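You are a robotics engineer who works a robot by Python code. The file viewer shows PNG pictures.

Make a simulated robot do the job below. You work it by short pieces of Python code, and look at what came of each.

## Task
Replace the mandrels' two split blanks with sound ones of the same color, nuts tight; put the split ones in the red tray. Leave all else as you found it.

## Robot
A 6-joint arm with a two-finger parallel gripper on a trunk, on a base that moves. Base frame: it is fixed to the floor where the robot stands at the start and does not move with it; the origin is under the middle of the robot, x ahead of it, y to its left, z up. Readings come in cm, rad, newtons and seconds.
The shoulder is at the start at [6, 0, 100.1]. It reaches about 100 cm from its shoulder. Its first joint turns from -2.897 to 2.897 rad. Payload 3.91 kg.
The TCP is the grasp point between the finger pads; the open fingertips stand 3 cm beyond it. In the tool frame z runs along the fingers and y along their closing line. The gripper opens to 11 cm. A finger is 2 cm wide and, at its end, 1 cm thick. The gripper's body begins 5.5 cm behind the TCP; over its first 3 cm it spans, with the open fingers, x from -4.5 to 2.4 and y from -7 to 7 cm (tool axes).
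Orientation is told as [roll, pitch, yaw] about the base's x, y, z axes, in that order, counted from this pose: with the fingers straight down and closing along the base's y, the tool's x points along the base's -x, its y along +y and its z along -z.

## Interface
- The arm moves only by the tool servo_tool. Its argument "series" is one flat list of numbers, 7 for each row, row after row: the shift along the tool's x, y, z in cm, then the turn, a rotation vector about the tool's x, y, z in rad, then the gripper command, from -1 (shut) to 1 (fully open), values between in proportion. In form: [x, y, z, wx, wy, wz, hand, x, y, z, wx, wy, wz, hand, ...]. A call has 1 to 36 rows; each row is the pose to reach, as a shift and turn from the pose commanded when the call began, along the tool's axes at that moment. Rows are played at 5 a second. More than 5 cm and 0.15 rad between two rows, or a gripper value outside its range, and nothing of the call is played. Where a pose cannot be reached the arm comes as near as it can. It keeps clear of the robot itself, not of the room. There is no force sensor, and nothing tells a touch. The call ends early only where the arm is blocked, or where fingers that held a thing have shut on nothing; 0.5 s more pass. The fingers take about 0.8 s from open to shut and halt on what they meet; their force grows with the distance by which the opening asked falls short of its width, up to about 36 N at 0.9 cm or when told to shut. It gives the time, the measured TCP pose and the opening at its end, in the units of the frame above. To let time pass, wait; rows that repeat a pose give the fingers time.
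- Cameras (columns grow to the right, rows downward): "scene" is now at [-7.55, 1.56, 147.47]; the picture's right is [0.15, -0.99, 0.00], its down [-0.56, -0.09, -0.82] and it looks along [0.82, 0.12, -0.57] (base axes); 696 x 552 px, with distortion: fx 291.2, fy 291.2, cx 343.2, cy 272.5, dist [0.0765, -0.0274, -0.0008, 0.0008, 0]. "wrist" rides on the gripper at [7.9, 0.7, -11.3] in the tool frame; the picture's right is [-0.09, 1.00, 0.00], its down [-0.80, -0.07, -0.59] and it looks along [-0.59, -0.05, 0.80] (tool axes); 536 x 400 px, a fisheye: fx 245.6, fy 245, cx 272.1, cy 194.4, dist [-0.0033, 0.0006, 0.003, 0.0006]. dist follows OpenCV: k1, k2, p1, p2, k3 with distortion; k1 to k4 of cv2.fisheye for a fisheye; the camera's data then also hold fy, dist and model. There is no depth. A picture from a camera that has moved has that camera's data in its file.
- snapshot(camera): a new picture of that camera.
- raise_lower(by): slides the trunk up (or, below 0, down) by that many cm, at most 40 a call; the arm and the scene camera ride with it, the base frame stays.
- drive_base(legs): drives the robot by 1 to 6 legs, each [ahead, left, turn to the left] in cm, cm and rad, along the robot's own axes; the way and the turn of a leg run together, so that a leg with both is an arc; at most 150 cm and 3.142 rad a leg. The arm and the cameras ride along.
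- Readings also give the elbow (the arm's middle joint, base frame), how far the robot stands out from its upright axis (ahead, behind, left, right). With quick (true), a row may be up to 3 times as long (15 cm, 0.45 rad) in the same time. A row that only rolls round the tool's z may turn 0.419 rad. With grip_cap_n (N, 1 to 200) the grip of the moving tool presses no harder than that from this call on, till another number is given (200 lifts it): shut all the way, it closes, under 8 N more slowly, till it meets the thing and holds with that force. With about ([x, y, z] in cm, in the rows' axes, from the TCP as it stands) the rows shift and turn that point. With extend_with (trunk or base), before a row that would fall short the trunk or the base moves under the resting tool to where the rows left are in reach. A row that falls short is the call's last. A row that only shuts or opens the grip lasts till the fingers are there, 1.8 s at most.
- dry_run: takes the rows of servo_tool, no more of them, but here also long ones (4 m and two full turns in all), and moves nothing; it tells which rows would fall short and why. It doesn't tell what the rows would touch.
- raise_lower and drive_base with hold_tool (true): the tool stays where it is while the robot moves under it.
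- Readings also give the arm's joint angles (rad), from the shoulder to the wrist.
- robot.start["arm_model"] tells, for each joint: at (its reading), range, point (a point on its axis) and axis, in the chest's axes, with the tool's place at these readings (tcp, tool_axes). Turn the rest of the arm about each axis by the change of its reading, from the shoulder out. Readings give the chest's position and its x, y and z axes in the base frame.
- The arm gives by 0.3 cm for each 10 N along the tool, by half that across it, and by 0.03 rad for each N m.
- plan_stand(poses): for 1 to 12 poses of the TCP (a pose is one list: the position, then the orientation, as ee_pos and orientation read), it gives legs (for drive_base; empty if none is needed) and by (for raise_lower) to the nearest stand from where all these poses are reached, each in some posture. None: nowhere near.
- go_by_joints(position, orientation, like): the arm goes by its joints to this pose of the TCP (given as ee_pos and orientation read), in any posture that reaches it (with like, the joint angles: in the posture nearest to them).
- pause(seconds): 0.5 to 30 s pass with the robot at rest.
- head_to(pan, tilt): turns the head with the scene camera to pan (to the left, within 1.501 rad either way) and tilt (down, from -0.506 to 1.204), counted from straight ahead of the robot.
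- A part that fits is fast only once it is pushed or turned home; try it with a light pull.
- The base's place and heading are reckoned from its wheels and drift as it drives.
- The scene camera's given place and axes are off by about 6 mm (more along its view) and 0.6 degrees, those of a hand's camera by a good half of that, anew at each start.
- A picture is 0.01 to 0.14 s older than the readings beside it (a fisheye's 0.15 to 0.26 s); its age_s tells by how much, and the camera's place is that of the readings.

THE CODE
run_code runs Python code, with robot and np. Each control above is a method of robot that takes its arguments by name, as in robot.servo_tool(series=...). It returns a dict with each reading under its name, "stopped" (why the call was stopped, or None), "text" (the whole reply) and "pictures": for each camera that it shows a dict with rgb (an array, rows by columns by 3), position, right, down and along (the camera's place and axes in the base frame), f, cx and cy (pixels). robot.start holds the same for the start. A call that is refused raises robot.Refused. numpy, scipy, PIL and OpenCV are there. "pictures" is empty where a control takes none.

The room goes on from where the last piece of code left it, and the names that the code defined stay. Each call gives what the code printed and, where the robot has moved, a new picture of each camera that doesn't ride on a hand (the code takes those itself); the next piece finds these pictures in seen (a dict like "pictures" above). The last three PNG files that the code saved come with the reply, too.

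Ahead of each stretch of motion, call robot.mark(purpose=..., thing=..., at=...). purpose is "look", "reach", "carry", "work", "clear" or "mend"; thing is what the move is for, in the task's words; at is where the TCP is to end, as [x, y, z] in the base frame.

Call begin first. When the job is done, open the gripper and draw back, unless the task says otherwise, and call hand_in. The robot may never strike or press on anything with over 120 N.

Request:
begin()

```text
The code runs in /workdir/runs/start0.
t: 0.0
ee_pos: [9.62, 32.79, 121.76]
orientation: [-0.001, 0.001, 0.0]
width: 10.99
joint angles: [-1.66, 0.019, 0.0, 1.438, 0.0, 1.684, 1.66]
elbow: [6.4, -3.89, 143.12]
trunk travel left (down, up): [-41.6, 12.4]
robot x, y, heading: [0.26, 0.31, 0.003]
stands out: [28.0, 28.0, 39.7, 28.0]
chest position: [-0.11, 0.2, 100.04]
chest axes: [[1.0, 0.0, 0.0005], [0.0, 1.0, -0.0006], [-0.0005, 0.0006, 1.0]]
head pan, tilt: [0.152, 0.6]
at 0 s; pictures: scene
```

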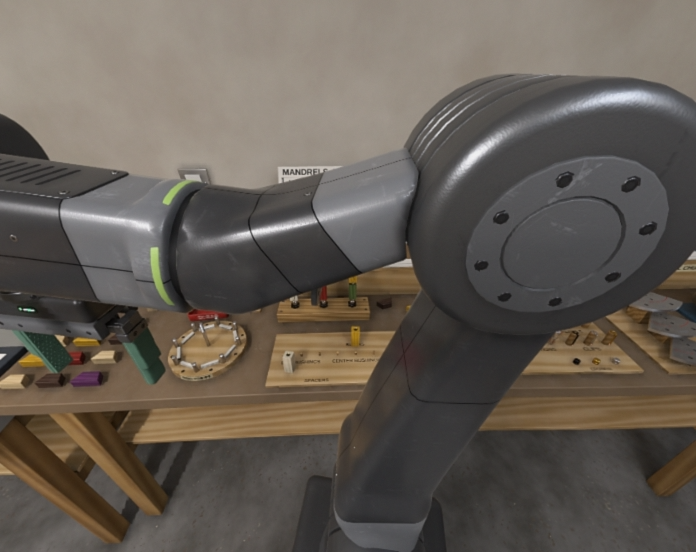

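```python
import pprint
from PIL import Image
s=robot.start
for k,v in s.items():
    if k!='pictures': print(k, v)
print({k:{kk:vv for kk,vv in v.items() if kk!='rgb'} for k,v in s['pictures'].items()})
r=robot.snapshot(camera='wrist')
print(r['text'])
p=r['pictures']['wrist']
print({kk:vv for kk,vv in p.items() if kk!='rgb'})
Image.fromarray(p['rgb']).resize((1072,800),Image.LANCZOS).save('w.png')
Image.fromarray(s['pictures']['scene']['rgb']).resize((1392,1104),Image.LANCZOS).save('s.png')
print([m for m in dir(robot) if not m.startswith('_')])
```

```text
stopped None
text t: 0.0
ee_pos: [9.62, 32.79, 121.76]
orientation: [-0.001, 0.001, 0.0]
width: 10.99
joint angles: [-1.66, 0.019, 0.0, 1.438, 0.0, 1.684, 1.66]
elbow: [6.4, -3.89, 143.12]
trunk travel left (down, up): [-41.6, 12.4]
robot x, y, heading: [0.26, 0.31, 0.003]
stands out: [28.0, 28.0, 39.7, 28.0]
chest position: [-0.11, 0.2, 100.04]
chest axes: [[1.0, 0.0, 0.0005], [0.0, 1.0, -0.0006], [-0.0005, 0.0006, 1.0]]
head pan, tilt: [0.152, 0.6]
t 0.0
ee_pos [9.62, 32.79, 121.76]
orientation [-0.001, 0.001, 0.0]
width 10.99
joint angles [-1.66, 0.019, 0.0, 1.438, 0.0, 1.684, 1.66]
elbow [6.4, -3.89, 143.12]
trunk travel left (down, up) [-41.6, 12.4]
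robot x, y, heading [0.26, 0.31, 0.003]
stands out [28.0, 28.0, 39.7, 28.0]
chest position [-0.11, 0.2, 100.04]
chest axes [[1.0, 0.0, 0.0005], [0.0, 1.0, -0.0006], [-0.0005, 0.0006, 1.0]]
head pan, tilt [0.152, 0.6]
arm_model {'at': [-1.66033, 0.01955, 0.0, 1.43833, 0.0, 1.68372, 1.66033], 'range': [[-2.86234, 2.86234], [-1.46608, 2.05949], [0.0, 0.0], [0.03491, 2.6529], [-2.86234, 2.86234], [-2.00713, 2.00713], [-3.00197, 3.00197]], 'point': [[6.04, -0.05, -17.99], [6.05, -0.06, 0.01], [6.03, 0.18, 12.91], [6.44, -4.23, 43.1], [5.36, 7.73, 39.43], [9.68, 32.54, 42.21], [9.67, 32.54, 35.21]], 'axis': [[-0.0005, 0.0006, -1.0], [-0.996, -0.0894, 0.0004], [0.0, 0.0, 0.0], [-0.996, -0.0894, 0.0004], [-0.0888, 0.9896, 0.1134], [-0.996, -0.0894, 0.0004], [-0.0004, 0.0006, -1.0]], 'slides': [False, False, False, False, False, False, False], 'tcp': [9.67, 32.55, 21.71], 'tool_axes': [[-1.0, 0.0001, 0.0004], [0.0001, 1.0, 0.0006], [-0.0004, 0.0006, -1.0]]}
{'scene': {'position': array([ -7.55,   1.56, 147.47]), 'right': array([ 1.519e-01, -9.884e-01,  7.000e-04]), 'down': array([-0.5585, -0.0864, -0.825 ]), 'along': array([ 0.8155,  0.125 , -0.5651]), 'f': 291.2, 'cx': 343.2, 'cy': 272.5, 'fy': 291.2, 'dist': array([ 0.0765, -0.0274, -0.0008,  0.0008,  0.    ]), 'model': 'radial', 'age_s': 0.025}, 'wrist': {'position': array([  1.7 ,  33.39, 133.1 ]), 'right': array([ 0.0879,  0.9961, -0.0011]), 'down': array([ 0.8005, -0.07  ,  0.5953]), 'along': array([ 0.5928, -0.0531, -0.8036]), 'f': 245.6, 'cx': 272.1, 'cy': 194.4, 'fy': 245.0, 'dist': array([-0.0033,  0.0006,  0.003 ,  0.0006]), 'model': 'fisheye', 'age_s': 0.178}}
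taken
{'position': array([  1.7 ,  33.39, 133.1 ]), 'right': array([ 0.0879,  0.9961, -0.0011]), 'down': array([ 0.8005, -0.07  ,  0.5953]), 'along': array([ 0.5928, -0.0531, -0.8036]), 'f': 245.6, 'cx': 272.1, 'cy': 194.4, 'fy': 245.0, 'dist': array([-0.0033,  0.0006,  0.003 ,  0.0006]), 'model': 'fisheye', 'age_s': 0.178}
['Refused', 'start']
at 0 s; pictures: w.png, s.png
```

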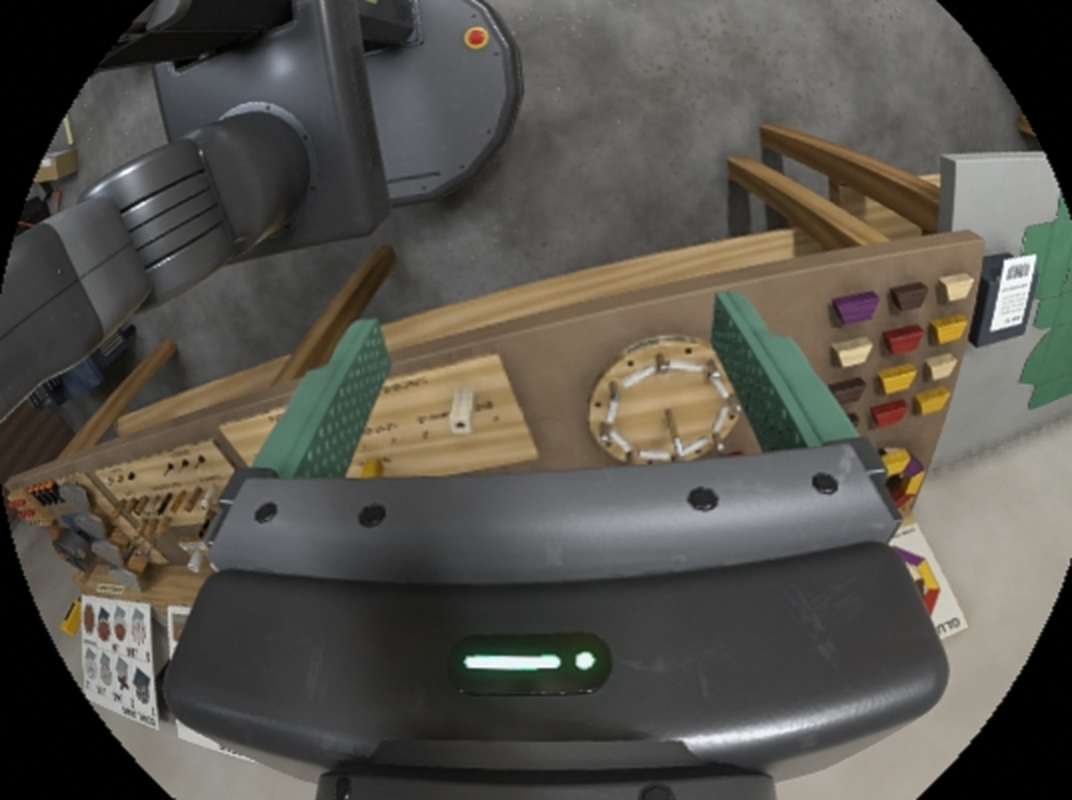

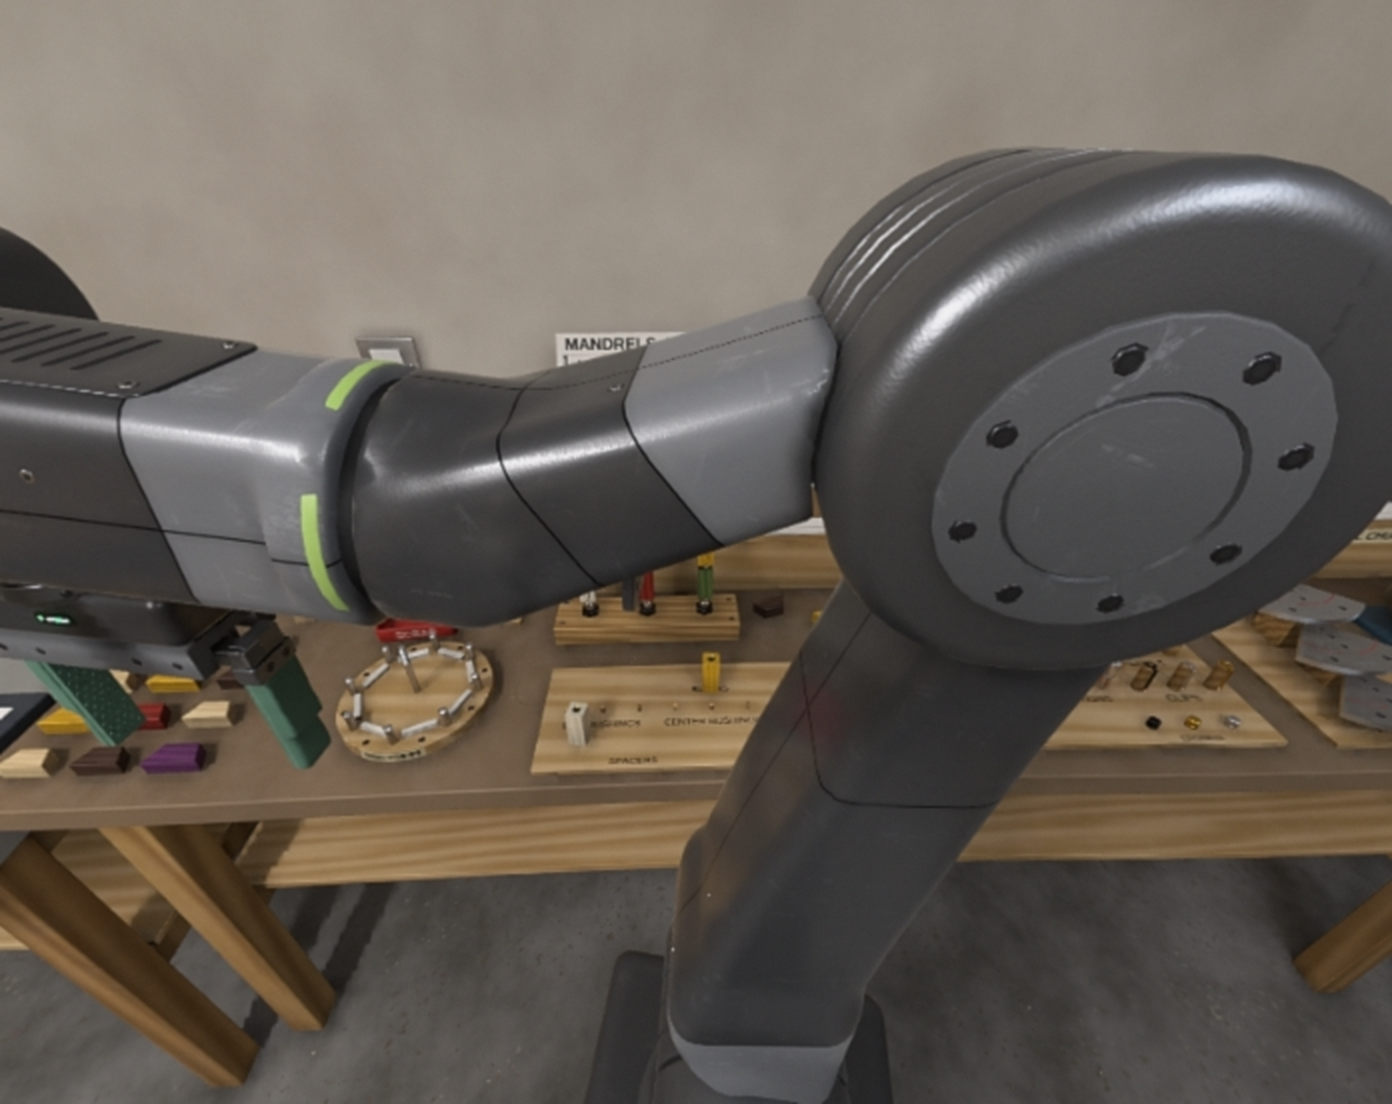

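```python
import cv2
from scipy.spatial.transform import Rotation as Rot
from PIL import ImageDraw
np.set_printoptions(precision=3,suppress=True,linewidth=150)
def KD(p): return np.array([[p['f'],0,p['cx']],[0,p['fy'],p['cy']],[0,0,1.]]), np.array(p['dist'],float)
def camR(p): return np.array([p['right'],p['down'],p['along']],float).T
def ray(p,uv):
    K,D=KD(p); a=np.array(uv,float).reshape(1,1,2)
    if p['model']=='fisheye':
        x=(uv[0]-p['cx'])/p['f']; y=(uv[1]-p['cy'])/p['fy']; td=np.hypot(x,y); t=td
        for _ in range(20):
            t=t-(t*(1+D[0]*t**2+D[1]*t**4+D[2]*t**6+D[3]*t**8)-td)/(1+3*D[0]*t**2+5*D[1]*t**4+7*D[2]*t**6+9*D[3]*t**8)
        d=np.array([np.sin(t)*x/max(td,1e-9),np.sin(t)*y/max(td,1e-9),np.cos(t)])
    else:
        n=cv2.undistortPointsIter(a,K,D,None,None,(3,100,1e-9)).ravel(); d=np.array([n[0],n[1],1.])
    d=camR(p)@d
    return np.array(p['position'],float), d/np.linalg.norm(d)
def proj(p,X):
    K,D=KD(p); X=np.atleast_2d(np.array(X,float))
    c=np.linalg.solve(camR(p),(X-np.array(p['position'])).T).T
    if p['model']=='fisheye':
        r=np.hypot(c[:,0],c[:,1]); t=np.arctan2(r,c[:,2]); td=t*(1+D[0]*t**2+D[1]*t**4+D[2]*t**6+D[3]*t**8)
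        o=np.stack([p['f']*td*c[:,0]/r+p['cx'],p['fy']*td*c[:,1]/r+p['cy']],1)
    else:
        o=cv2.projectPoints(c.reshape(-1,1,3),np.zeros(3),np.zeros(3),K,D)[0].reshape(-1,2)
    return o.squeeze()
def tri(*obs):
    A=np.zeros((3,3));b=np.zeros(3)
    rs=[ray(p,uv) for p,uv in obs]
    for o,d in rs:
        M=np.eye(3)-np.outer(d,d);A+=M;b+=M@o
    X=np.linalg.solve(A,b)
    return X,[round(float(np.linalg.norm(np.cross(X-o,d))),2) for o,d in rs]
def onz(p,uv,z):
    o,d=ray(p,uv); return o+d*(z-o[2])/d[2]
def crop(p,box,sc,name,flip=False,grid=None):
    im=Image.fromarray(p['rgb']).crop(box); im=im.resize((im.width*sc,im.height*sc),Image.BICUBIC)
    if flip: im=im.rotate(180)
    if grid:
        d=ImageDraw.Draw(im)
        for u in range(-(-box[0]//grid)*grid,box[2],grid):
            x=(u-box[0]+.5)*sc
            if flip:x=im.width-x
            d.line([x,0,x,8],fill='cyan');d.text((x+2,8),str(u),fill='cyan')
        for v in range(-(-box[1]//grid)*grid,box[3],grid):
            y=(v-box[1]+.5)*sc
            if flip:y=im.height-y
            d.line([0,y,8,y],fill='cyan');d.text((10,y-4),str(v),fill='cyan')
    im.save(name); return im
S0=s['pictures']['scene'];W0=p
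print(tri((S0,(288,353)),(W0,(230.5,212))))
print(tri((S0,(265.5,385.5)),(W0,(248.5,177))))
print(tri((S0,(87,378)),(W0,(428,153))))
print(tri((S0,(355,328)),(W0,(185,238))))
```

```text
(array([35.678, 21.26 , 92.963]), [0.31, 0.31])
(array([30.514, 25.555, 87.317]), [0.24, 0.24])
(array([29.297, 71.76 , 82.931]), [0.39, 0.39])
(array([45.754,  6.715, 91.942]), [1.23, 1.23])
at 0 s; pictures: none, as the robot has not moved
```

```python
from scipy.optimize import least_squares
AM=s['arm_model']
R0=np.diag([-1.,1,-1])
def ori2R(o): return Rot.from_euler('xyz',o).as_matrix()@R0
def R2ori(R): return Rot.from_matrix(R@R0.T).as_euler('xyz')
last=dict(s)
def fk(q,st=None,pts=False):
    st=st or last
    R=np.eye(3);t=np.zeros(3);P=[]
    for i in range(7):
        a=np.array(AM['axis'][i],float);p0=np.array(AM['point'][i],float)
        P.append(R@p0+t)
        if np.linalg.norm(a)<.5: continue
        Ri=Rot.from_rotvec(a/np.linalg.norm(a)*(q[i]-AM['at'][i])).as_matrix()
        t=t+R@(p0-Ri@p0);R=R@Ri
    C=np.array(st['chest axes']).T;c=np.array(st['chest position'])
    pos=C@(R@np.array(AM['tcp'])+t)+c; Rt=C@R@np.array(AM['tool_axes']).T
    if pts: return pos,Rt,np.array([C@x+c for x in P])
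    return pos,Rt
IDX=[0,1,3,4,5,6]
def ik(pos,R,q0=None,st=None):
    q0=np.array(q0 if q0 is not None else last['joint angles'],float)
    lo=np.array([AM['range'][i][0] for i in IDX]);hi=np.array([AM['range'][i][1] for i in IDX])
    def f(x):
        q=np.zeros(7);q[IDX]=x;p_,R_=fk(q,st)
        return np.r_[(p_-pos)/30,Rot.from_matrix(R_@R.T).as_rotvec()]
    r=least_squares(f,np.clip(q0[IDX],lo+1e-4,hi-1e-4),bounds=(lo,hi))
    q=np.zeros(7);q[IDX]=r.x
    return q,np.linalg.norm(r.fun)
print(fk(s['joint angles'],pts=True))
for uv in [(0,405),(340,392),(600,386),(278,320),(369,318),(210,312),(400,292),(642,372)]:
    print(uv,onz(S0,uv,85.5))
for pos,o in [((25,50,118),(0,-0.8,-0.5)),((20,60,115),(0,-0.8,-0.7)),((30,40,118),(0,-1.0,-0.7)),((33,36,116),(0,-1.0,-0.7))]:
    q,e=ik(np.array(pos,float),ori2R(o)); P=fk(q,pts=True)[2]
    print(pos,q,round(e,4),'elbow',P[3],proj(S0,P[3]),'wrist',P[5],proj(S0,P[5]),proj(S0,pos))
```

```text
(array([  9.561,  32.751, 121.765]), array([[-1.   ,  0.   ,  0.   ],
       [ 0.   ,  1.   ,  0.001],
       [-0.   ,  0.001, -1.   ]]), array([[  5.939,   0.139,  82.053],
       [  5.94 ,   0.14 , 100.053],
       [  5.914,   0.381, 112.953],
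       [  6.309,  -4.028, 143.143],
       [  5.235,   7.934, 139.476],
       [  9.562,  32.741, 142.265],
       [  9.555,  32.741, 135.265]]))
(0, 405) [19.445 81.846 85.5  ]
(340, 392) [32.874  8.5   85.5  ]
(600, 386) [ 44.655 -50.997  85.5  ]
(278, 320) [53.69  30.916 85.5  ]
(369, 318) [58.724  3.721 85.5  ]
(210, 312) [54.088 52.833 85.5  ]
(400, 292) [73.177 -5.724 85.5  ]
(642, 372) [ 50.586 -62.927  85.5  ]
(25, 50, 118) [-1.549  0.634  0.     1.067 -0.715  1.81   2.007] 0.0 elbow [  6.405  21.57  137.667] [ 67.049 249.855] wrist [ 12.097  57.054 132.282] [-136.674  241.885] [ 79.03  284.325]
(20, 60, 115) [-1.607  0.922  0.     0.659 -0.663  2.007  2.134] 0.0738 elbow [  4.815  31.358 130.027] [-13.305 335.697] wrist [  8.647  67.505 128.678] [-161.9    277.742] [  2.632 312.613]
(30, 40, 118) [-1.445  0.533  0.     1.331 -0.828  1.857  2.148] 0.0 elbow [  8.132  17.526 139.641] [133.669 214.848] wrist [ 16.809  51.117 129.075] [-36.68 249.39] [158.236 272.536]
(33, 36, 116) [-1.372  0.479  0.     1.471 -0.848  1.747  2.167] 0.0 elbow [  8.983  15.234 140.515] [171.428 199.391] wrist [ 19.809  47.117 127.075] [ 27.506 253.786] [193.465 274.278]
at 0 s; pictures: none, as the robot has not moved
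```

```python
from scipy.spatial.transform import Slerp
cmd={'p':np.array(s['ee_pos'],float),'R':ori2R(s['orientation']),'g':1.0}
def W2g(w): return float(np.clip(w/11*2-1,-1,1))
def upd(r):
    global last
    for k,v in r.items():
        if k!='pictures': last[k]=v
    return r
def meas(): return np.array(last['ee_pos'],float),ori2R(last['orientation'])
def sync(): cmd['p'],cmd['R']=meas()
def rows_of(poses):
    out=[]
    for P,R,g in poses:
        out+=list(cmd['R'].T@(P-cmd['p']))+list(Rot.from_matrix(cmd['R'].T@R).as_rotvec())+[g]
    return [float(x) for x in out]
def plan(wps,v=3.5,w=0.12,blend=0.0,ease=True):
    # wps: list of (pos,R,grip); v cm/row, w rad/row
    P=[cmd['p']];Rs=[cmd['R']];G=[cmd['g']]
    for a in wps:
        P.append(P[-1] if a[0] is None else np.array(a[0],float));Rs.append(Rs[-1] if a[1] is None else a[1]);G.append(G[-1] if a[2] is None else a[2])
    T=[0]
    for i in range(1,len(P)):
        vi=wps[i-1][3] if len(wps[i-1])>3 else v
        T.append(T[-1]+max(np.linalg.norm(P[i]-P[i-1])/vi,Rot.from_matrix(Rs[i-1].T@Rs[i]).magnitude()/w,0.3))
    T=np.array(T);P=np.array(P);sl=Slerp(T,Rot.from_matrix(np.array(Rs)))
    b=blend if blend else (1.5 if (ease and len(wps)==1) else 0)
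    n=int(np.ceil(T[-1]+b));out=[]
    for k in range(1,n+1):
        t=k*(T[-1]+b)/n
        ts=np.clip(t-np.linspace(0,b,9),0,T[-1])
        pp=np.array([np.interp(ts,T,P[:,j]).mean() for j in range(3)])
        out.append((pp,sl(ts).mean().as_matrix(),float(np.clip(np.interp(ts,T,G).mean(),-1,1))))
    return out
def play(poses,quiet=False,**kw):
    r=None
    for i in range(0,len(poses),36):
        ch=poses[i:i+36]
        r=upd(robot.servo_tool(series=rows_of(ch),**kw))
        cmd['p'],cmd['R'],cmd['g']=ch[-1]
        if r['stopped']:
            print('STOPPED',r['text']); sync(); return r
    mp,mR=meas()
    if not quiet: print('t',r['t'],'pos',mp,'err',mp-cmd['p'],'rerr',Rot.from_matrix(mR@cmd['R'].T).as_rotvec(),'w',r['width'],'q',r['joint angles'])
    return r
def move(wps,v=3.5,w=0.12,blend=0.0,**kw): return play(plan(wps,v,w,blend),**kw)
def dry(wps):
    ps=[];P,R,g=cmd['p'],cmd['R'],cmd['g']
    for a in wps:
        P=P if a[0] is None else np.array(a[0],float);R=R if a[1] is None else a[1];g=g if a[2] is None else a[2]
        ps.append((P,R,g))
    print(robot.dry_run(series=rows_of(ps))['text'])
def snap(c): return robot.snapshot(camera=c)['pictures'][c]
tgt=[((25,50,118),ori2R((0,-0.7,-0.5)),1.0)]
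dry(tgt)
robot.mark(purpose='look',thing='mandrels and their sign',at=[25,50,118])
r=move(tgt)
print(r['text'],r['pictures'].keys())
S1=snap('scene');W1=snap('wrist')
crop(S1,(170,150,470,400),4,'s.png',grid=20)
crop(W1,(0,0,536,400),2,'w.png',flip=True,grid=50)
```

```text
every row is in reach
t 2.9 pos [ 25.07  49.93 117.85] err [ 0.07 -0.07 -0.15] rerr [-0.001 -0.001  0.002] w 10.99 q [-1.531, 0.611, 0.0, 1.052, -0.63, 1.787, 1.99]
t: 2.9
ee_pos: [25.07, 49.93, 117.85]
orientation: [-0.001, -0.701, -0.497]
width: 10.99
joint angles: [-1.531, 0.611, 0.0, 1.052, -0.63, 1.787, 1.99]
elbow: [6.84, 20.8, 138.24]
joints allow a turn about the tool's z of: [0.873, -4.887]
trunk travel left (down, up): [-41.6, 12.4]
robot x, y, heading: [0.26, 0.31, 0.003]
stands out: [30.5, 28.0, 61.1, 28.0]
chest position: [-0.03, 0.22, 100.06]
chest axes: [[1.0, 0.0, 0.0003], [0.0, 1.0, -0.0018], [-0.0003, 0.0018, 1.0]]
head pan, tilt: [0.152, 0.6] dict_keys([])
at 3 s; pictures: scene, s.png, w.png
```

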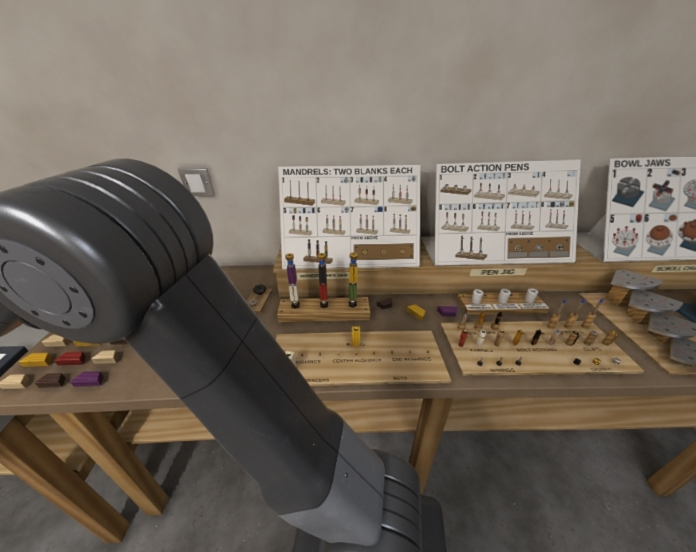

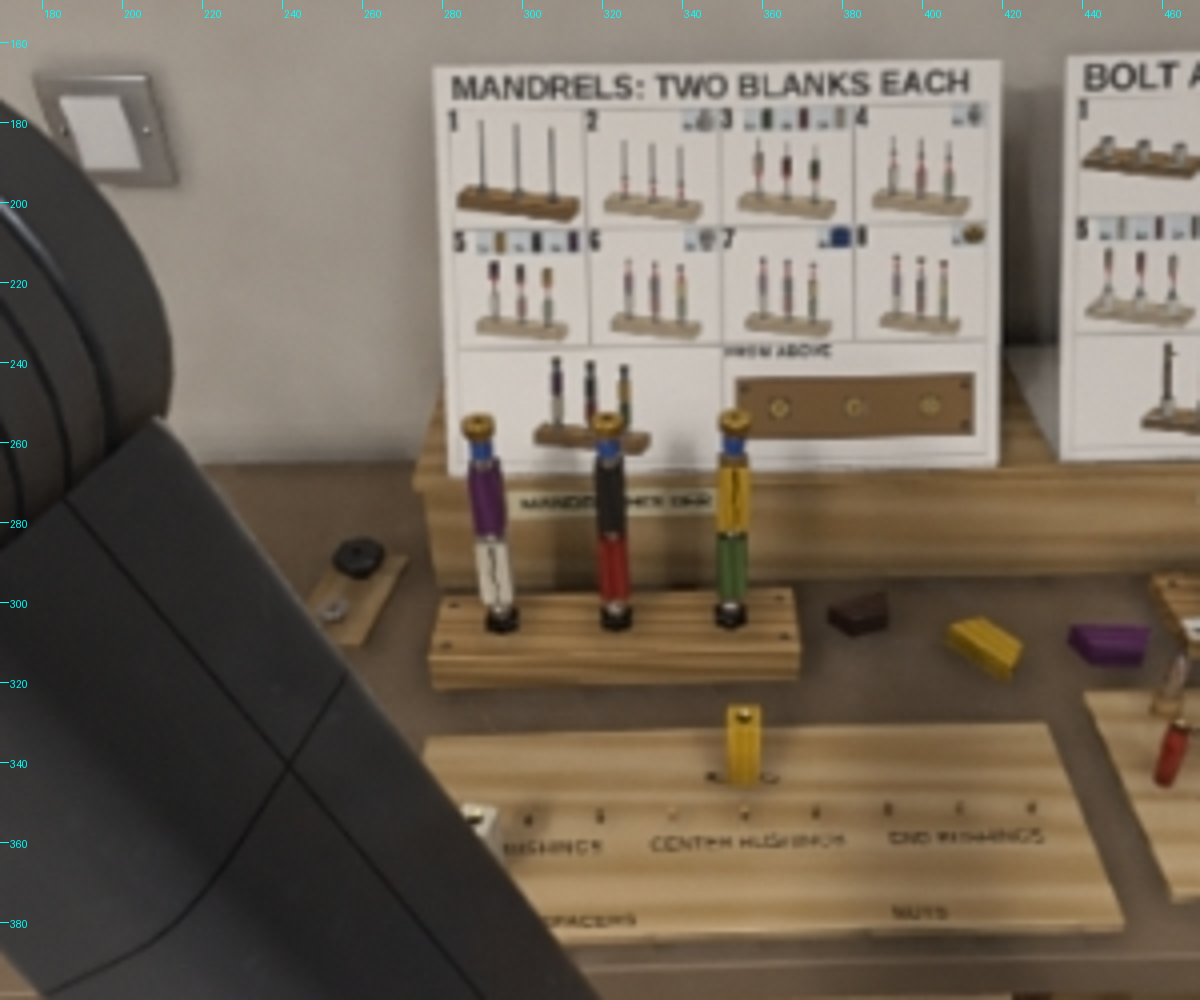

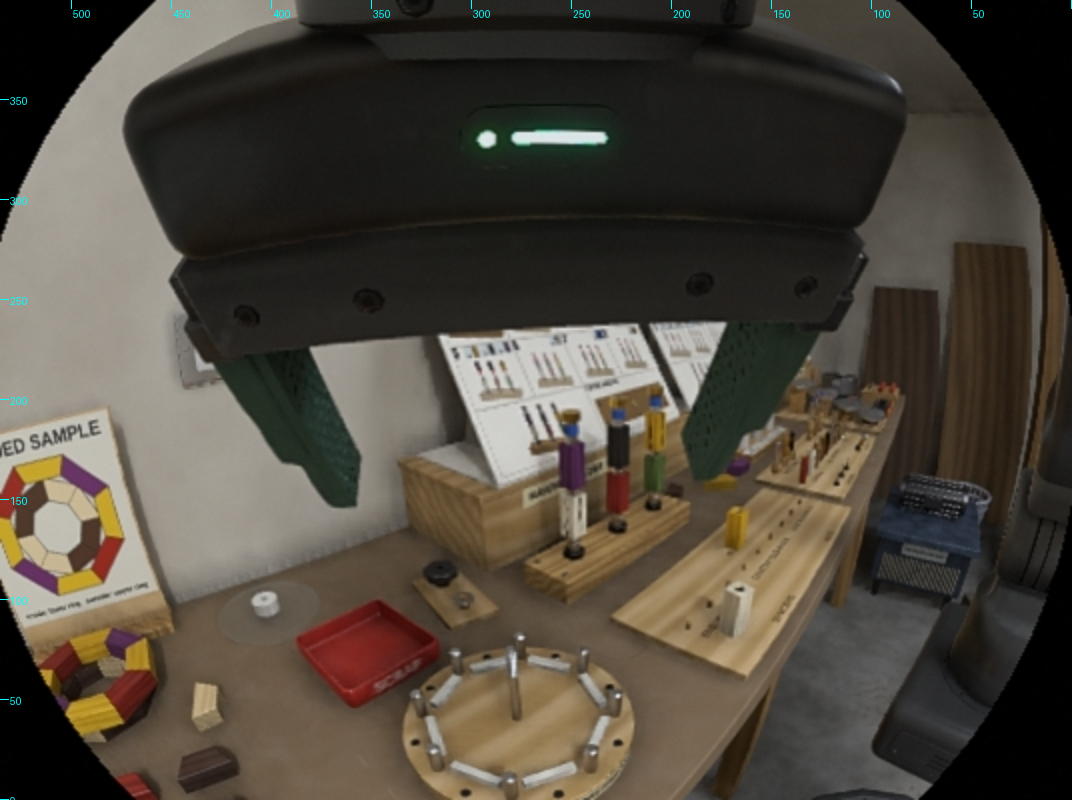

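```python
def avgsnap(c,n=6):
    ps=[snap(c) for _ in range(n)]
    q=dict(ps[-1]); q['rgb']=np.clip(np.mean([x['rgb'] for x in ps],0)+.5,0,255).astype(np.uint8)
    q['tcp'],q['Rt']=meas(); q['w']=last['width']
    return q
S1=avgsnap('scene');W1=avgsnap('wrist')
crop(S1,(270,240,380,330),10,'s.png',grid=10)
crop(W1,(180,95,290,215),9,'w.png',flip=True,grid=10)
crop(S1,(275,165,425,270),8,'s2.png',grid=10)
```

```text
at 3 s; pictures: s.png, w.png, s2.png
```

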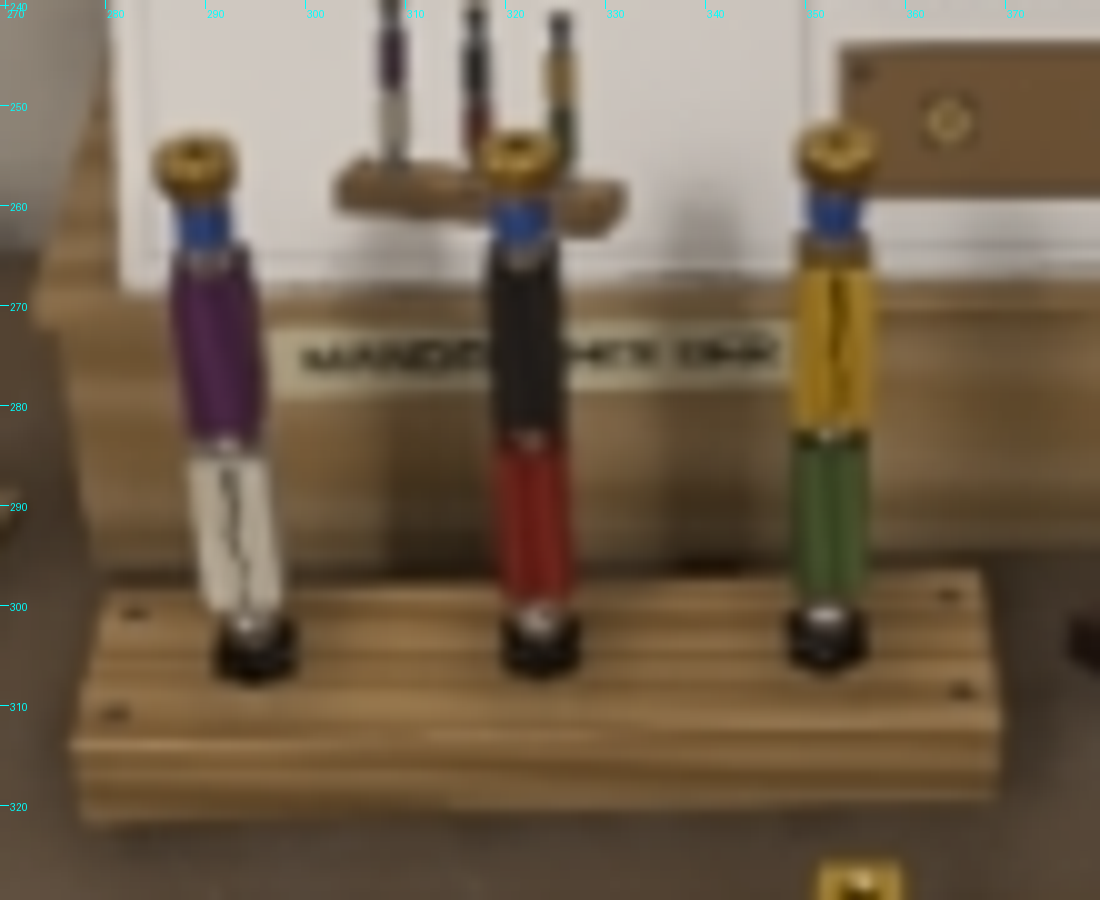

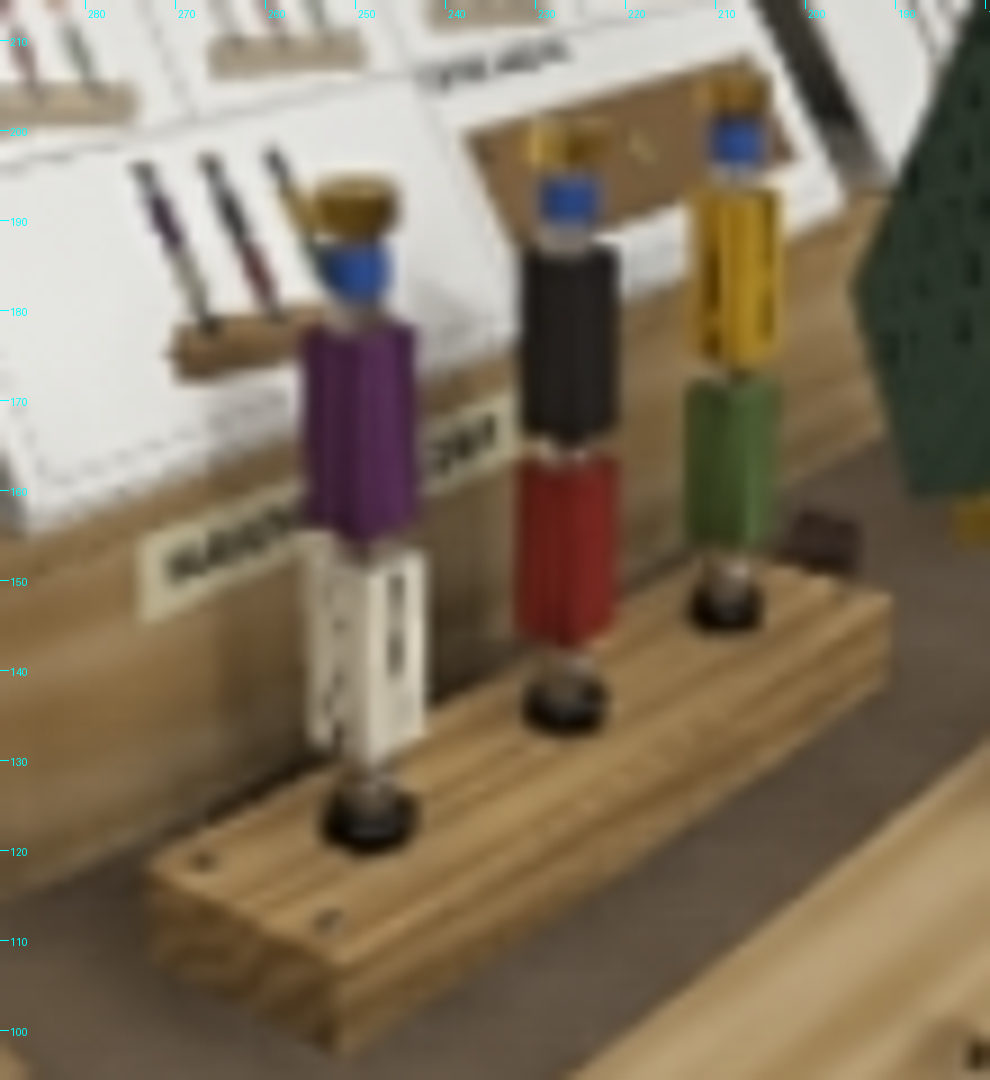

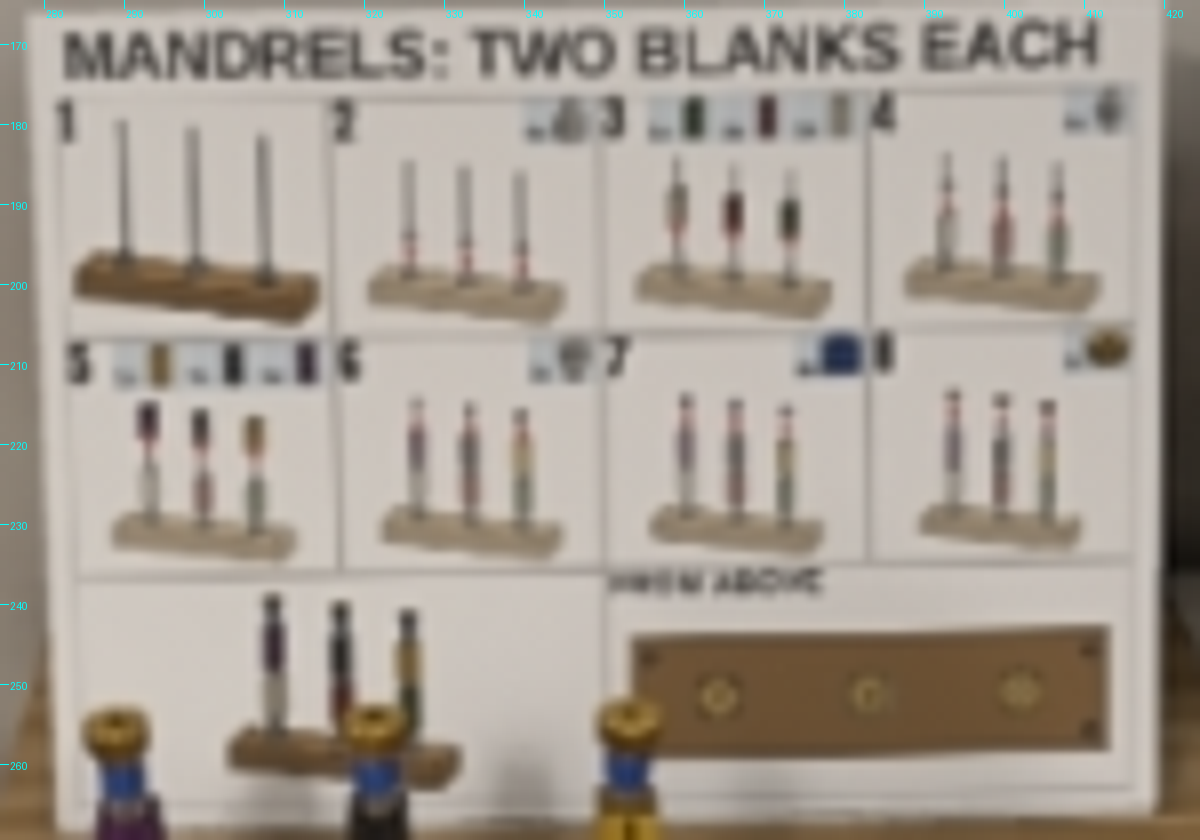

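```python
for n,a,b in [('nutL',(289,256.3),(250,191.5)),('nutM',(321.3,255.8),(226.3,198.5)),('nutR',(353.2,255.1),(207.8,204)),
 ('collarL',(295,304.5),(248.5,123.5)),('collarM',(323.5,304),(226.7,136.3)),('collarR',(352.2,303.4),(208.7,147.5)),
 ('screwFL',(281,310.8),(253,112.5)),('screwBL',(282.8,300.8),(267,119)),('blkFLbot',(277.8,322),(251.5,97)),('blkFLtop',(276.3,314),(252,107.5)),('blkFRtop',(369.6,311.8),(190.3,148.3))]:
    print(n,tri((S1,a),(W1,b)))
crop(S1,(270,315,460,390),7,'s.png',grid=10)
crop(W1,(100,50,240,165),8,'w.png',flip=True,grid=10)
crop(W0,(160,170,280,245),9,'w2.png',flip=True,grid=10)
```

```text
nutL (array([ 55.007,  25.631, 107.958]), [0.2, 0.2])
nutM (array([ 56.421,  17.31 , 107.981]), [0.14, 0.14])
nutR (array([ 57.974,   9.063, 107.956]), [0.06, 0.06])
collarL (array([55.222, 25.638, 91.044]), [0.04, 0.04])
collarM (array([56.53 , 17.344, 91.219]), [0.05, 0.05])
collarR (array([57.927,  8.994, 91.382]), [0.06, 0.06])
screwFL (array([52.48 , 29.027, 90.576]), [0.05, 0.05])
screwBL (array([56.836, 29.946, 90.613]), [0.06, 0.06])
blkFLbot (array([50.945, 29.846, 87.426]), [0.0, 0.0])
blkFLtop (array([50.981, 29.922, 90.445]), [0.04, 0.04])
blkFRtop (array([55.453,  3.645, 90.854]), [0.08, 0.08])
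at 3 s; pictures: s.png, w.png, w2.png
```

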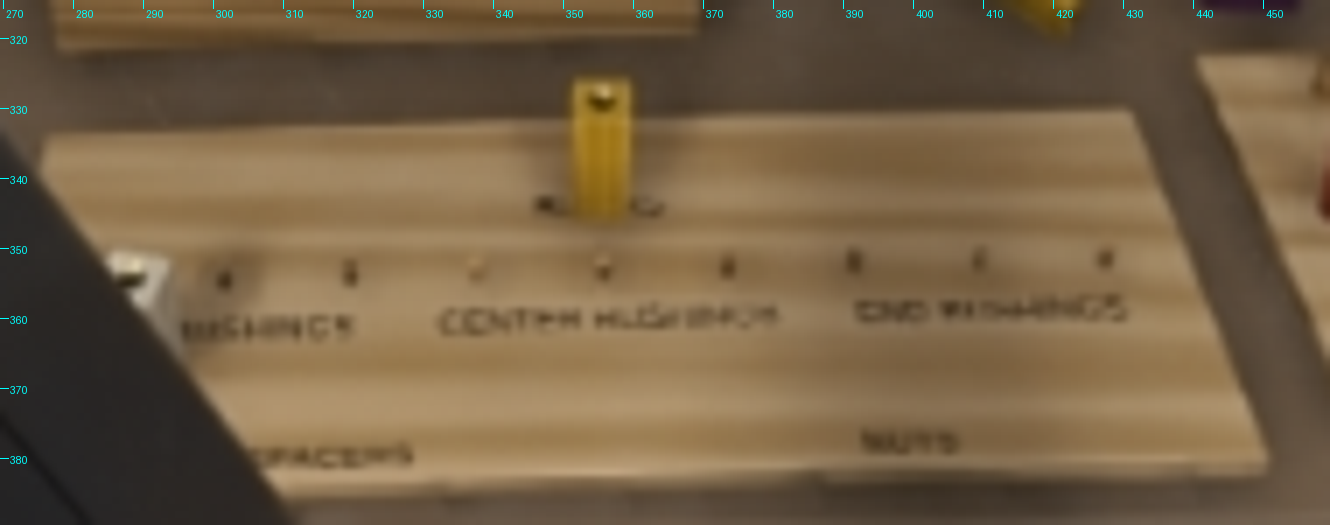

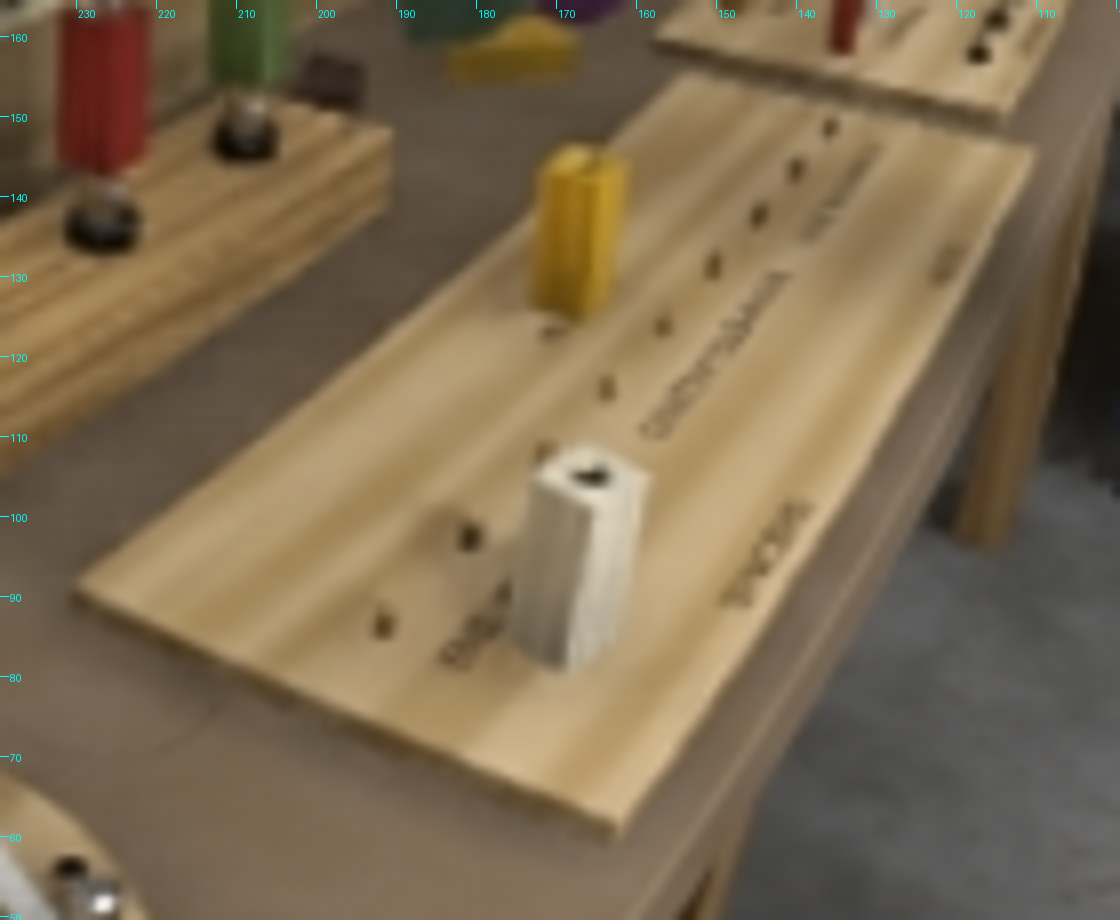

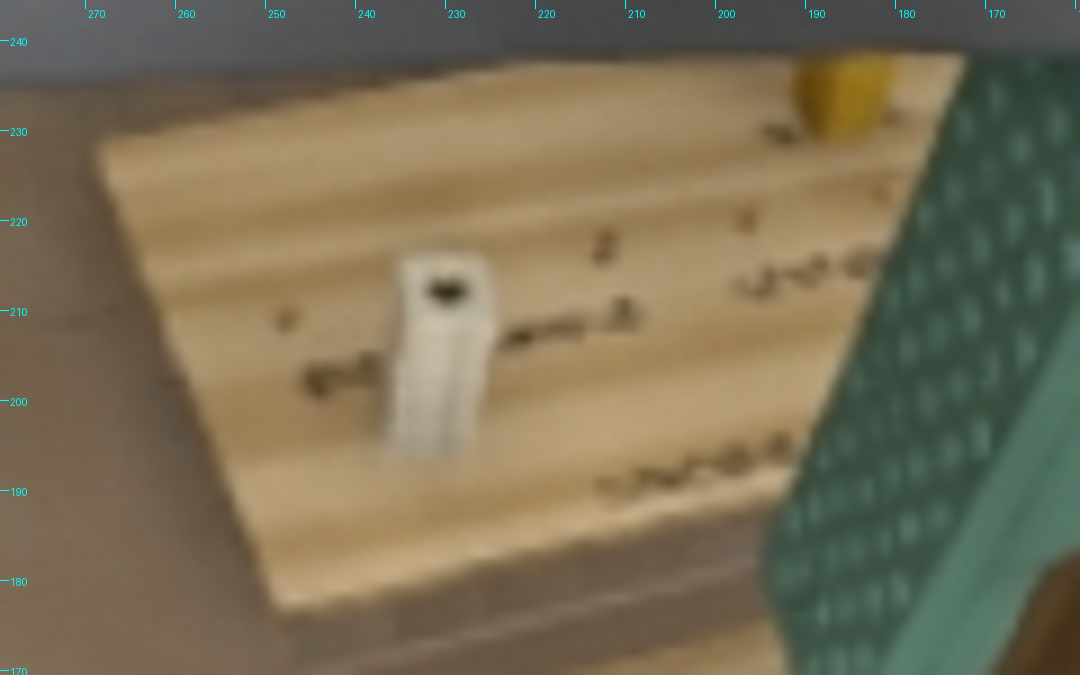

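```python
pinsS=[None,(301.7,354.4),(319.5,353.6),(337.7,353.2),(355.8,353),(373.5,352.7),(391.5,352),(409.5,351.7),(427.4,351.6)]
pinsW=[(191.7,86.4),(181,97.4),(171.5,107.7),(163.6,116),(156.7,123.8),(150.5,131.3),(144.7,137.7),(140,143.5),(135.8,148.7)]
for a,b in zip(pinsS,pinsW):
    if a: print(tri((S1,a),(W1,b)))
print('pin0',tri((W0,(247.6,209)),(W1,pinsW[0])),'pin2',tri((W0,(212.3,217)),(W1,pinsW[2])))
print('white',tri((S1,(288,353.8)),(W1,(165.7,105.3)),(W0,(229.8,212.5))))
print('yellow',tri((S1,(355.4,328.4)),(W1,(166.5,144.7))))
print('board',tri((S1,(276,333.7)),(W1,(230.3,91.5)),(W0,(268.8,228.3))),tri((S1,(431,330)),(W1,(154,155.5))),tri((S1,(451,380.5)),(W1,(110,146))),tri((W0,(248.5,177)),(W1,(162.5,61.5))))
crop(W1,(300,30,400,115),10,'w.png',flip=True,grid=10)
crop(S0,(170,295,260,345),10,'s.png',grid=10)
for uv in [(387,80),(346,99),(316,77.5),(358,54.5)]: print('tray rim',onz(W1,uv,89.8))
print('sign',tri((S1,(281.5,268.5)),(W1,(287,157))), tri((S1,(279.5,206.5)),(W1,(311,231.5))))
YB=0.18
Rd=ori2R((0,0,YB));Rt=ori2R((0,-0.785,YB))
poses=[[55,25.6,111,0,0,YB],[58,9,118,0,0,YB],[53.5,25.3,97,0,-.785,YB],[53.5,25.3,117,0,-.785,YB],[34,21,93,0,-.785,YB],[39,9.5,91,0,-.785,YB],[38,-5,91,0,0,YB],[35,14,91,0,0,YB],[50,51,92,0,-.785,YB+.3],[45,6.7,94,0,0,YB]]
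print(robot.plan_stand(poses=poses)['text'])
for P in poses:
    print(P,ik(np.array(P[:3],float),ori2R(P[3:]),q0=[-.3,.3,0,1.5,0,1,0]))
```

```text
(array([39.259, 19.367, 88.813]), [0.15, 0.15])
(array([39.963, 14.947, 89.088]), [0.14, 0.14])
(array([40.809, 10.467, 89.006]), [0.17, 0.17])
(array([41.634,  5.98 , 88.975]), [0.14, 0.14])
(array([42.367,  1.587, 89.132]), [0.09, 0.09])
(array([43.104, -2.856, 89.251]), [0.17, 0.17])
(array([43.936, -7.302, 89.254]), [0.16, 0.16])
(array([ 44.738, -11.713,  89.241]), [0.15, 0.15])
pin0 (array([37.934, 24.384, 89.107]), [0.02, 0.02]) pin2 (array([39.611, 15.333, 89.294]), [0.01, 0.01])
white (array([34.809, 21.131, 93.828]), [0.3, 0.21, 0.25])
yellow (array([45.094,  6.602, 94.088]), [0.09, 0.09])
board (array([45.439, 28.444, 88.376]), [0.18, 0.12, 0.22]) (array([ 52.905, -13.437,  88.801]), [0.19, 0.19]) (array([ 37.221, -16.242,  89.011]), [0.25, 0.25]) (array([29.299, 25.834, 88.755]), [0.03, 0.03])
tray rim [57.959 58.892 89.8  ]
tray rim [60.702 48.677 89.8  ]
tray rim [50.265 45.772 89.8  ]
tray rim [47.879 55.17  89.8  ]
sign (array([62.501, 31.324, 98.828]), [0.38, 0.38]) (array([ 69.653,  32.474, 116.099]), [0.95, 0.95])
legs: [[0.0, -7.5, 0.0]]
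by: 10.0
[55, 25.6, 111, 0, 0, 0.18] (array([-0.597,  0.575,  0.   ,  1.061,  0.001,  1.505,  0.417]), np.float64(6.897587099186718e-11))
[58, 9, 118, 0, 0, 0.18] (array([-0.291,  0.494,  0.   ,  0.987,  0.001,  1.66 ,  0.111]), np.float64(3.4069338843364084e-08))
[53.5, 25.3, 97, 0, -0.785, 0.18] (array([-0.533,  0.533,  0.   ,  1.961, -1.971,  0.267,  2.239]), np.float64(1.0045562644304677e-11))
[53.5, 25.3, 117, 0, -0.785, 0.18] (array([-0.727,  0.246,  0.   ,  1.616, -0.63 ,  0.673,  0.925]), np.float64(2.5096012444244523e-14))
[34, 21, 93, 0, -0.785, 0.18] (array([-0.726,  0.383,  0.   ,  2.441, -2.339,  0.534,  2.82 ]), np.float64(1.6458530030701812e-13))
[39, 9.5, 91, 0, -0.785, 0.18] (array([-0.569,  0.377,  0.   ,  2.277,  0.826, -0.372, -0.507]), np.float64(5.230468526583343e-15))
[38, -5, 91, 0, 0, 0.18] (array([-0.042,  0.388,  0.   ,  2.029,  0.002,  0.724, -0.14 ]), np.float64(2.7570555915048545e-14))
[35, 14, 91, 0, 0, 0.18] (array([-0.649,  0.382,  0.   ,  2.037,  0.001,  0.722,  0.468]), np.float64(1.3687146637079202e-14))
[50, 51, 92, 0, -0.785, 0.48] (array([-0.958,  0.845,  0.   ,  1.565, -1.558,  0.331,  1.908]), np.float64(2.7420500410816015e-11))
[45, 6.7, 94, 0, 0, 0.18] (array([-0.331,  0.447,  0.   ,  1.802,  0.002,  0.892,  0.15 ]), np.float64(5.794074672178842e-13))
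at 3 s; pictures: scene, w.png, s.png
```

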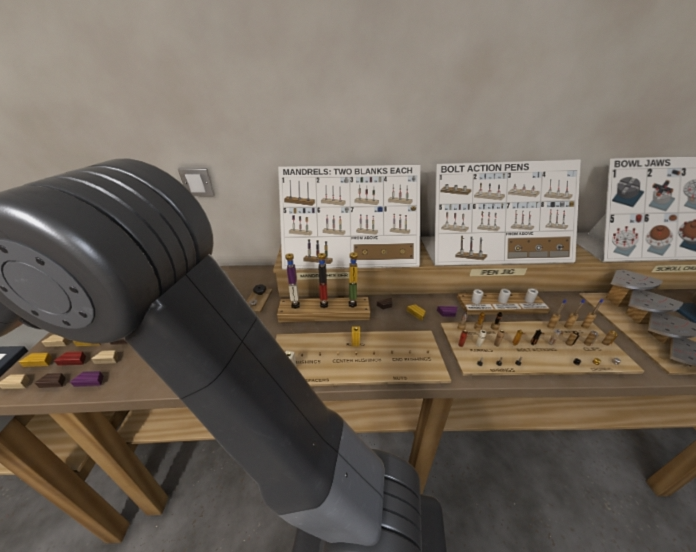

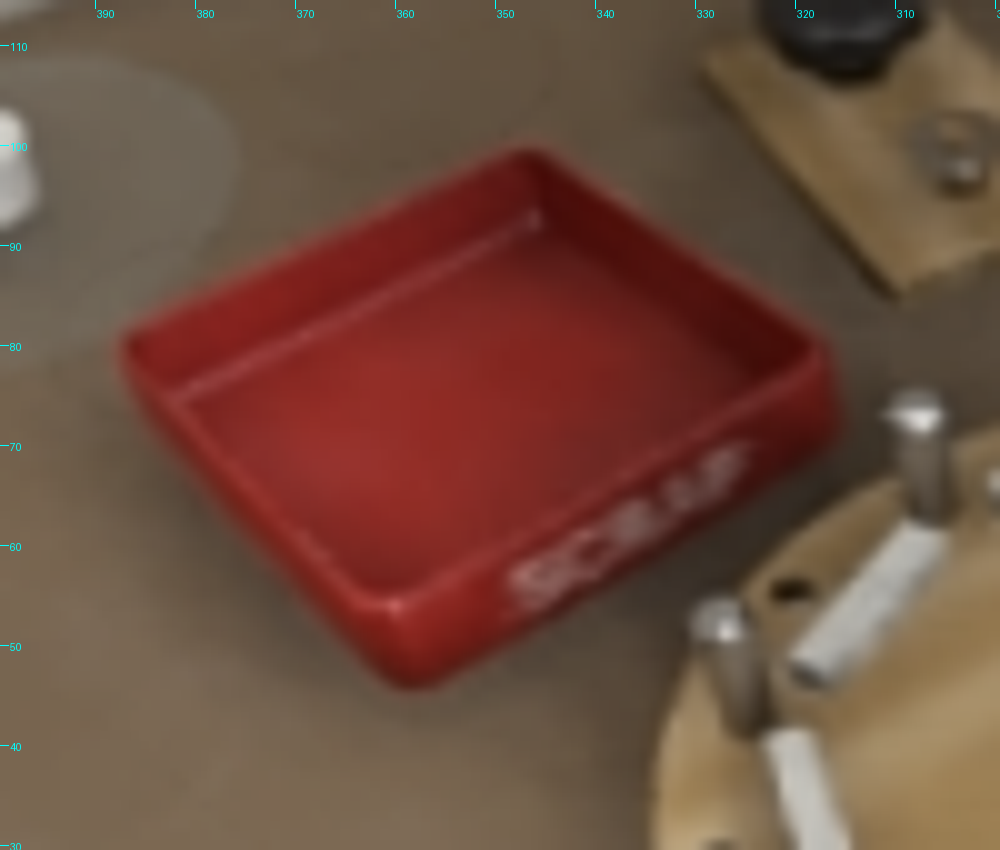

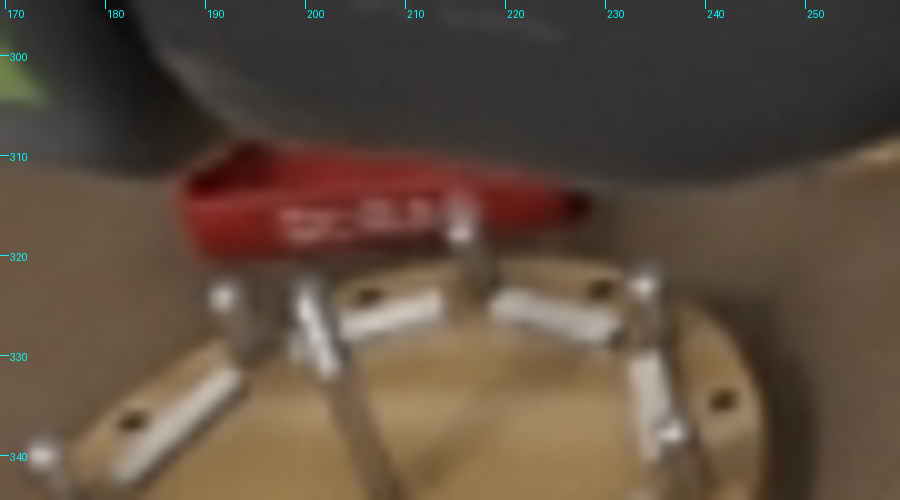

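```python
th=0.66
poses=[[55,25.6,111,0,0,YB],[58,9,120,0,0,YB],[53.5,25.3,99,0,-th,YB],[53.5,25.3,117,0,-th,YB],[33.5,21,95,0,-th,YB],[39,10,91.5,0,-th,YB],[38,-5,91.7,0,0,YB],[35,14,91.7,0,0,YB],[52,52,95,0,-th,YB+.3],[45,6.7,95,0,0,YB]]
for back in (0,10,15,20):
  for dz in (0,-10,-20):
    st=dict(last);st['chest position']=list(np.array(last['chest position'])+[-back,0,dz])
    o=[ik(np.array(P[:3],float),ori2R(P[3:]),q0=[-.3,.3,0,1.5,0,1,0],st=st) for P in poses]
    print(back,dz,'q5',np.array([x[0][5] for x in o]).round(2),'q4',np.array([x[0][4] for x in o])[[2,4,5,8]].round(2),'el',np.array([x[0][3] for x in o])[[1,4]].round(2),round(max(x[1] for x in o),3))
```

```text
0 0 q5 [ 1.5   1.71  0.34  0.82  0.39 -0.03  0.75  0.75  0.47  0.92] q4 [-1.02 -1.8   2.02 -0.74] el [0.93 2.41] 0.0
0 -10 q5 [1.77 2.01 0.61 1.09 0.66 0.25 1.09 1.09 0.68 1.21] q4 [-0.57 -0.88 -0.98 -0.52] el [0.6  2.22] 0.004
0 -20 q5 [2.01 2.01 0.88 1.37 0.97 0.67 1.4  1.4  0.92 1.49] q4 [-0.42 -0.64 -0.43 -0.41] el [0.51 1.98] 0.202
10 0 q5 [1.66 1.88 0.39 0.85 0.25 0.04 0.86 0.85 0.55 1.04] q4 [-0.66 -1.95  2.64 -0.48] el [0.49 2.21] 0.047
10 -10 q5 [1.96 2.01 0.64 1.12 0.49 0.22 1.14 1.13 0.76 1.29] q4 [-0.42 -0.83 -0.68 -0.36] el [0.31 2.05] 0.112
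10 -20 q5 [2.01 2.01 0.9  1.42 0.79 0.59 1.41 1.41 1.   1.55] q4 [-0.32 -0.54 -0.29 -0.3 ] el [0.24 1.82] 0.299
15 0 q5 [ 1.78  2.01  0.45  0.89  0.2  -0.    0.92  0.91  0.62  1.11] q4 [-0.51 -1.88  0.01 -0.37] el [0.17 2.1 ] 0.088
15 -10 q5 [2.01 2.01 0.69 1.16 0.45 0.25 1.18 1.17 0.83 1.34] q4 [-0.34 -0.75 -0.48 -0.29] el [0.16 1.94] 0.184
15 -20 q5 [2.01 2.01 0.94 1.5  0.75 0.59 1.44 1.43 1.09 1.6 ] q4 [-0.27 -0.47 -0.22 -0.24] el [0.11 1.72] 0.366
20 0 q5 [1.95 2.01 0.52 0.95 0.18 0.04 1.   0.98 0.72 1.19] q4 [-0.39 -1.68 -0.6  -0.28] el [0.03 1.99] 0.112
20 -10 q5 [2.   2.01 0.75 1.24 0.45 0.3  1.24 1.22 0.94 1.42] q4 [-0.28 -0.64 -0.32 -0.23] el [0.03 1.81] 0.269
20 -20 q5 [2.01 2.01 1.01 1.62 0.74 0.61 1.49 1.47 1.23 1.67] q4 [-0.23 -0.41 -0.17 -0.2 ] el [0.03 1.6 ] 0.447
at 3 s; pictures: none, as the robot has not moved
```

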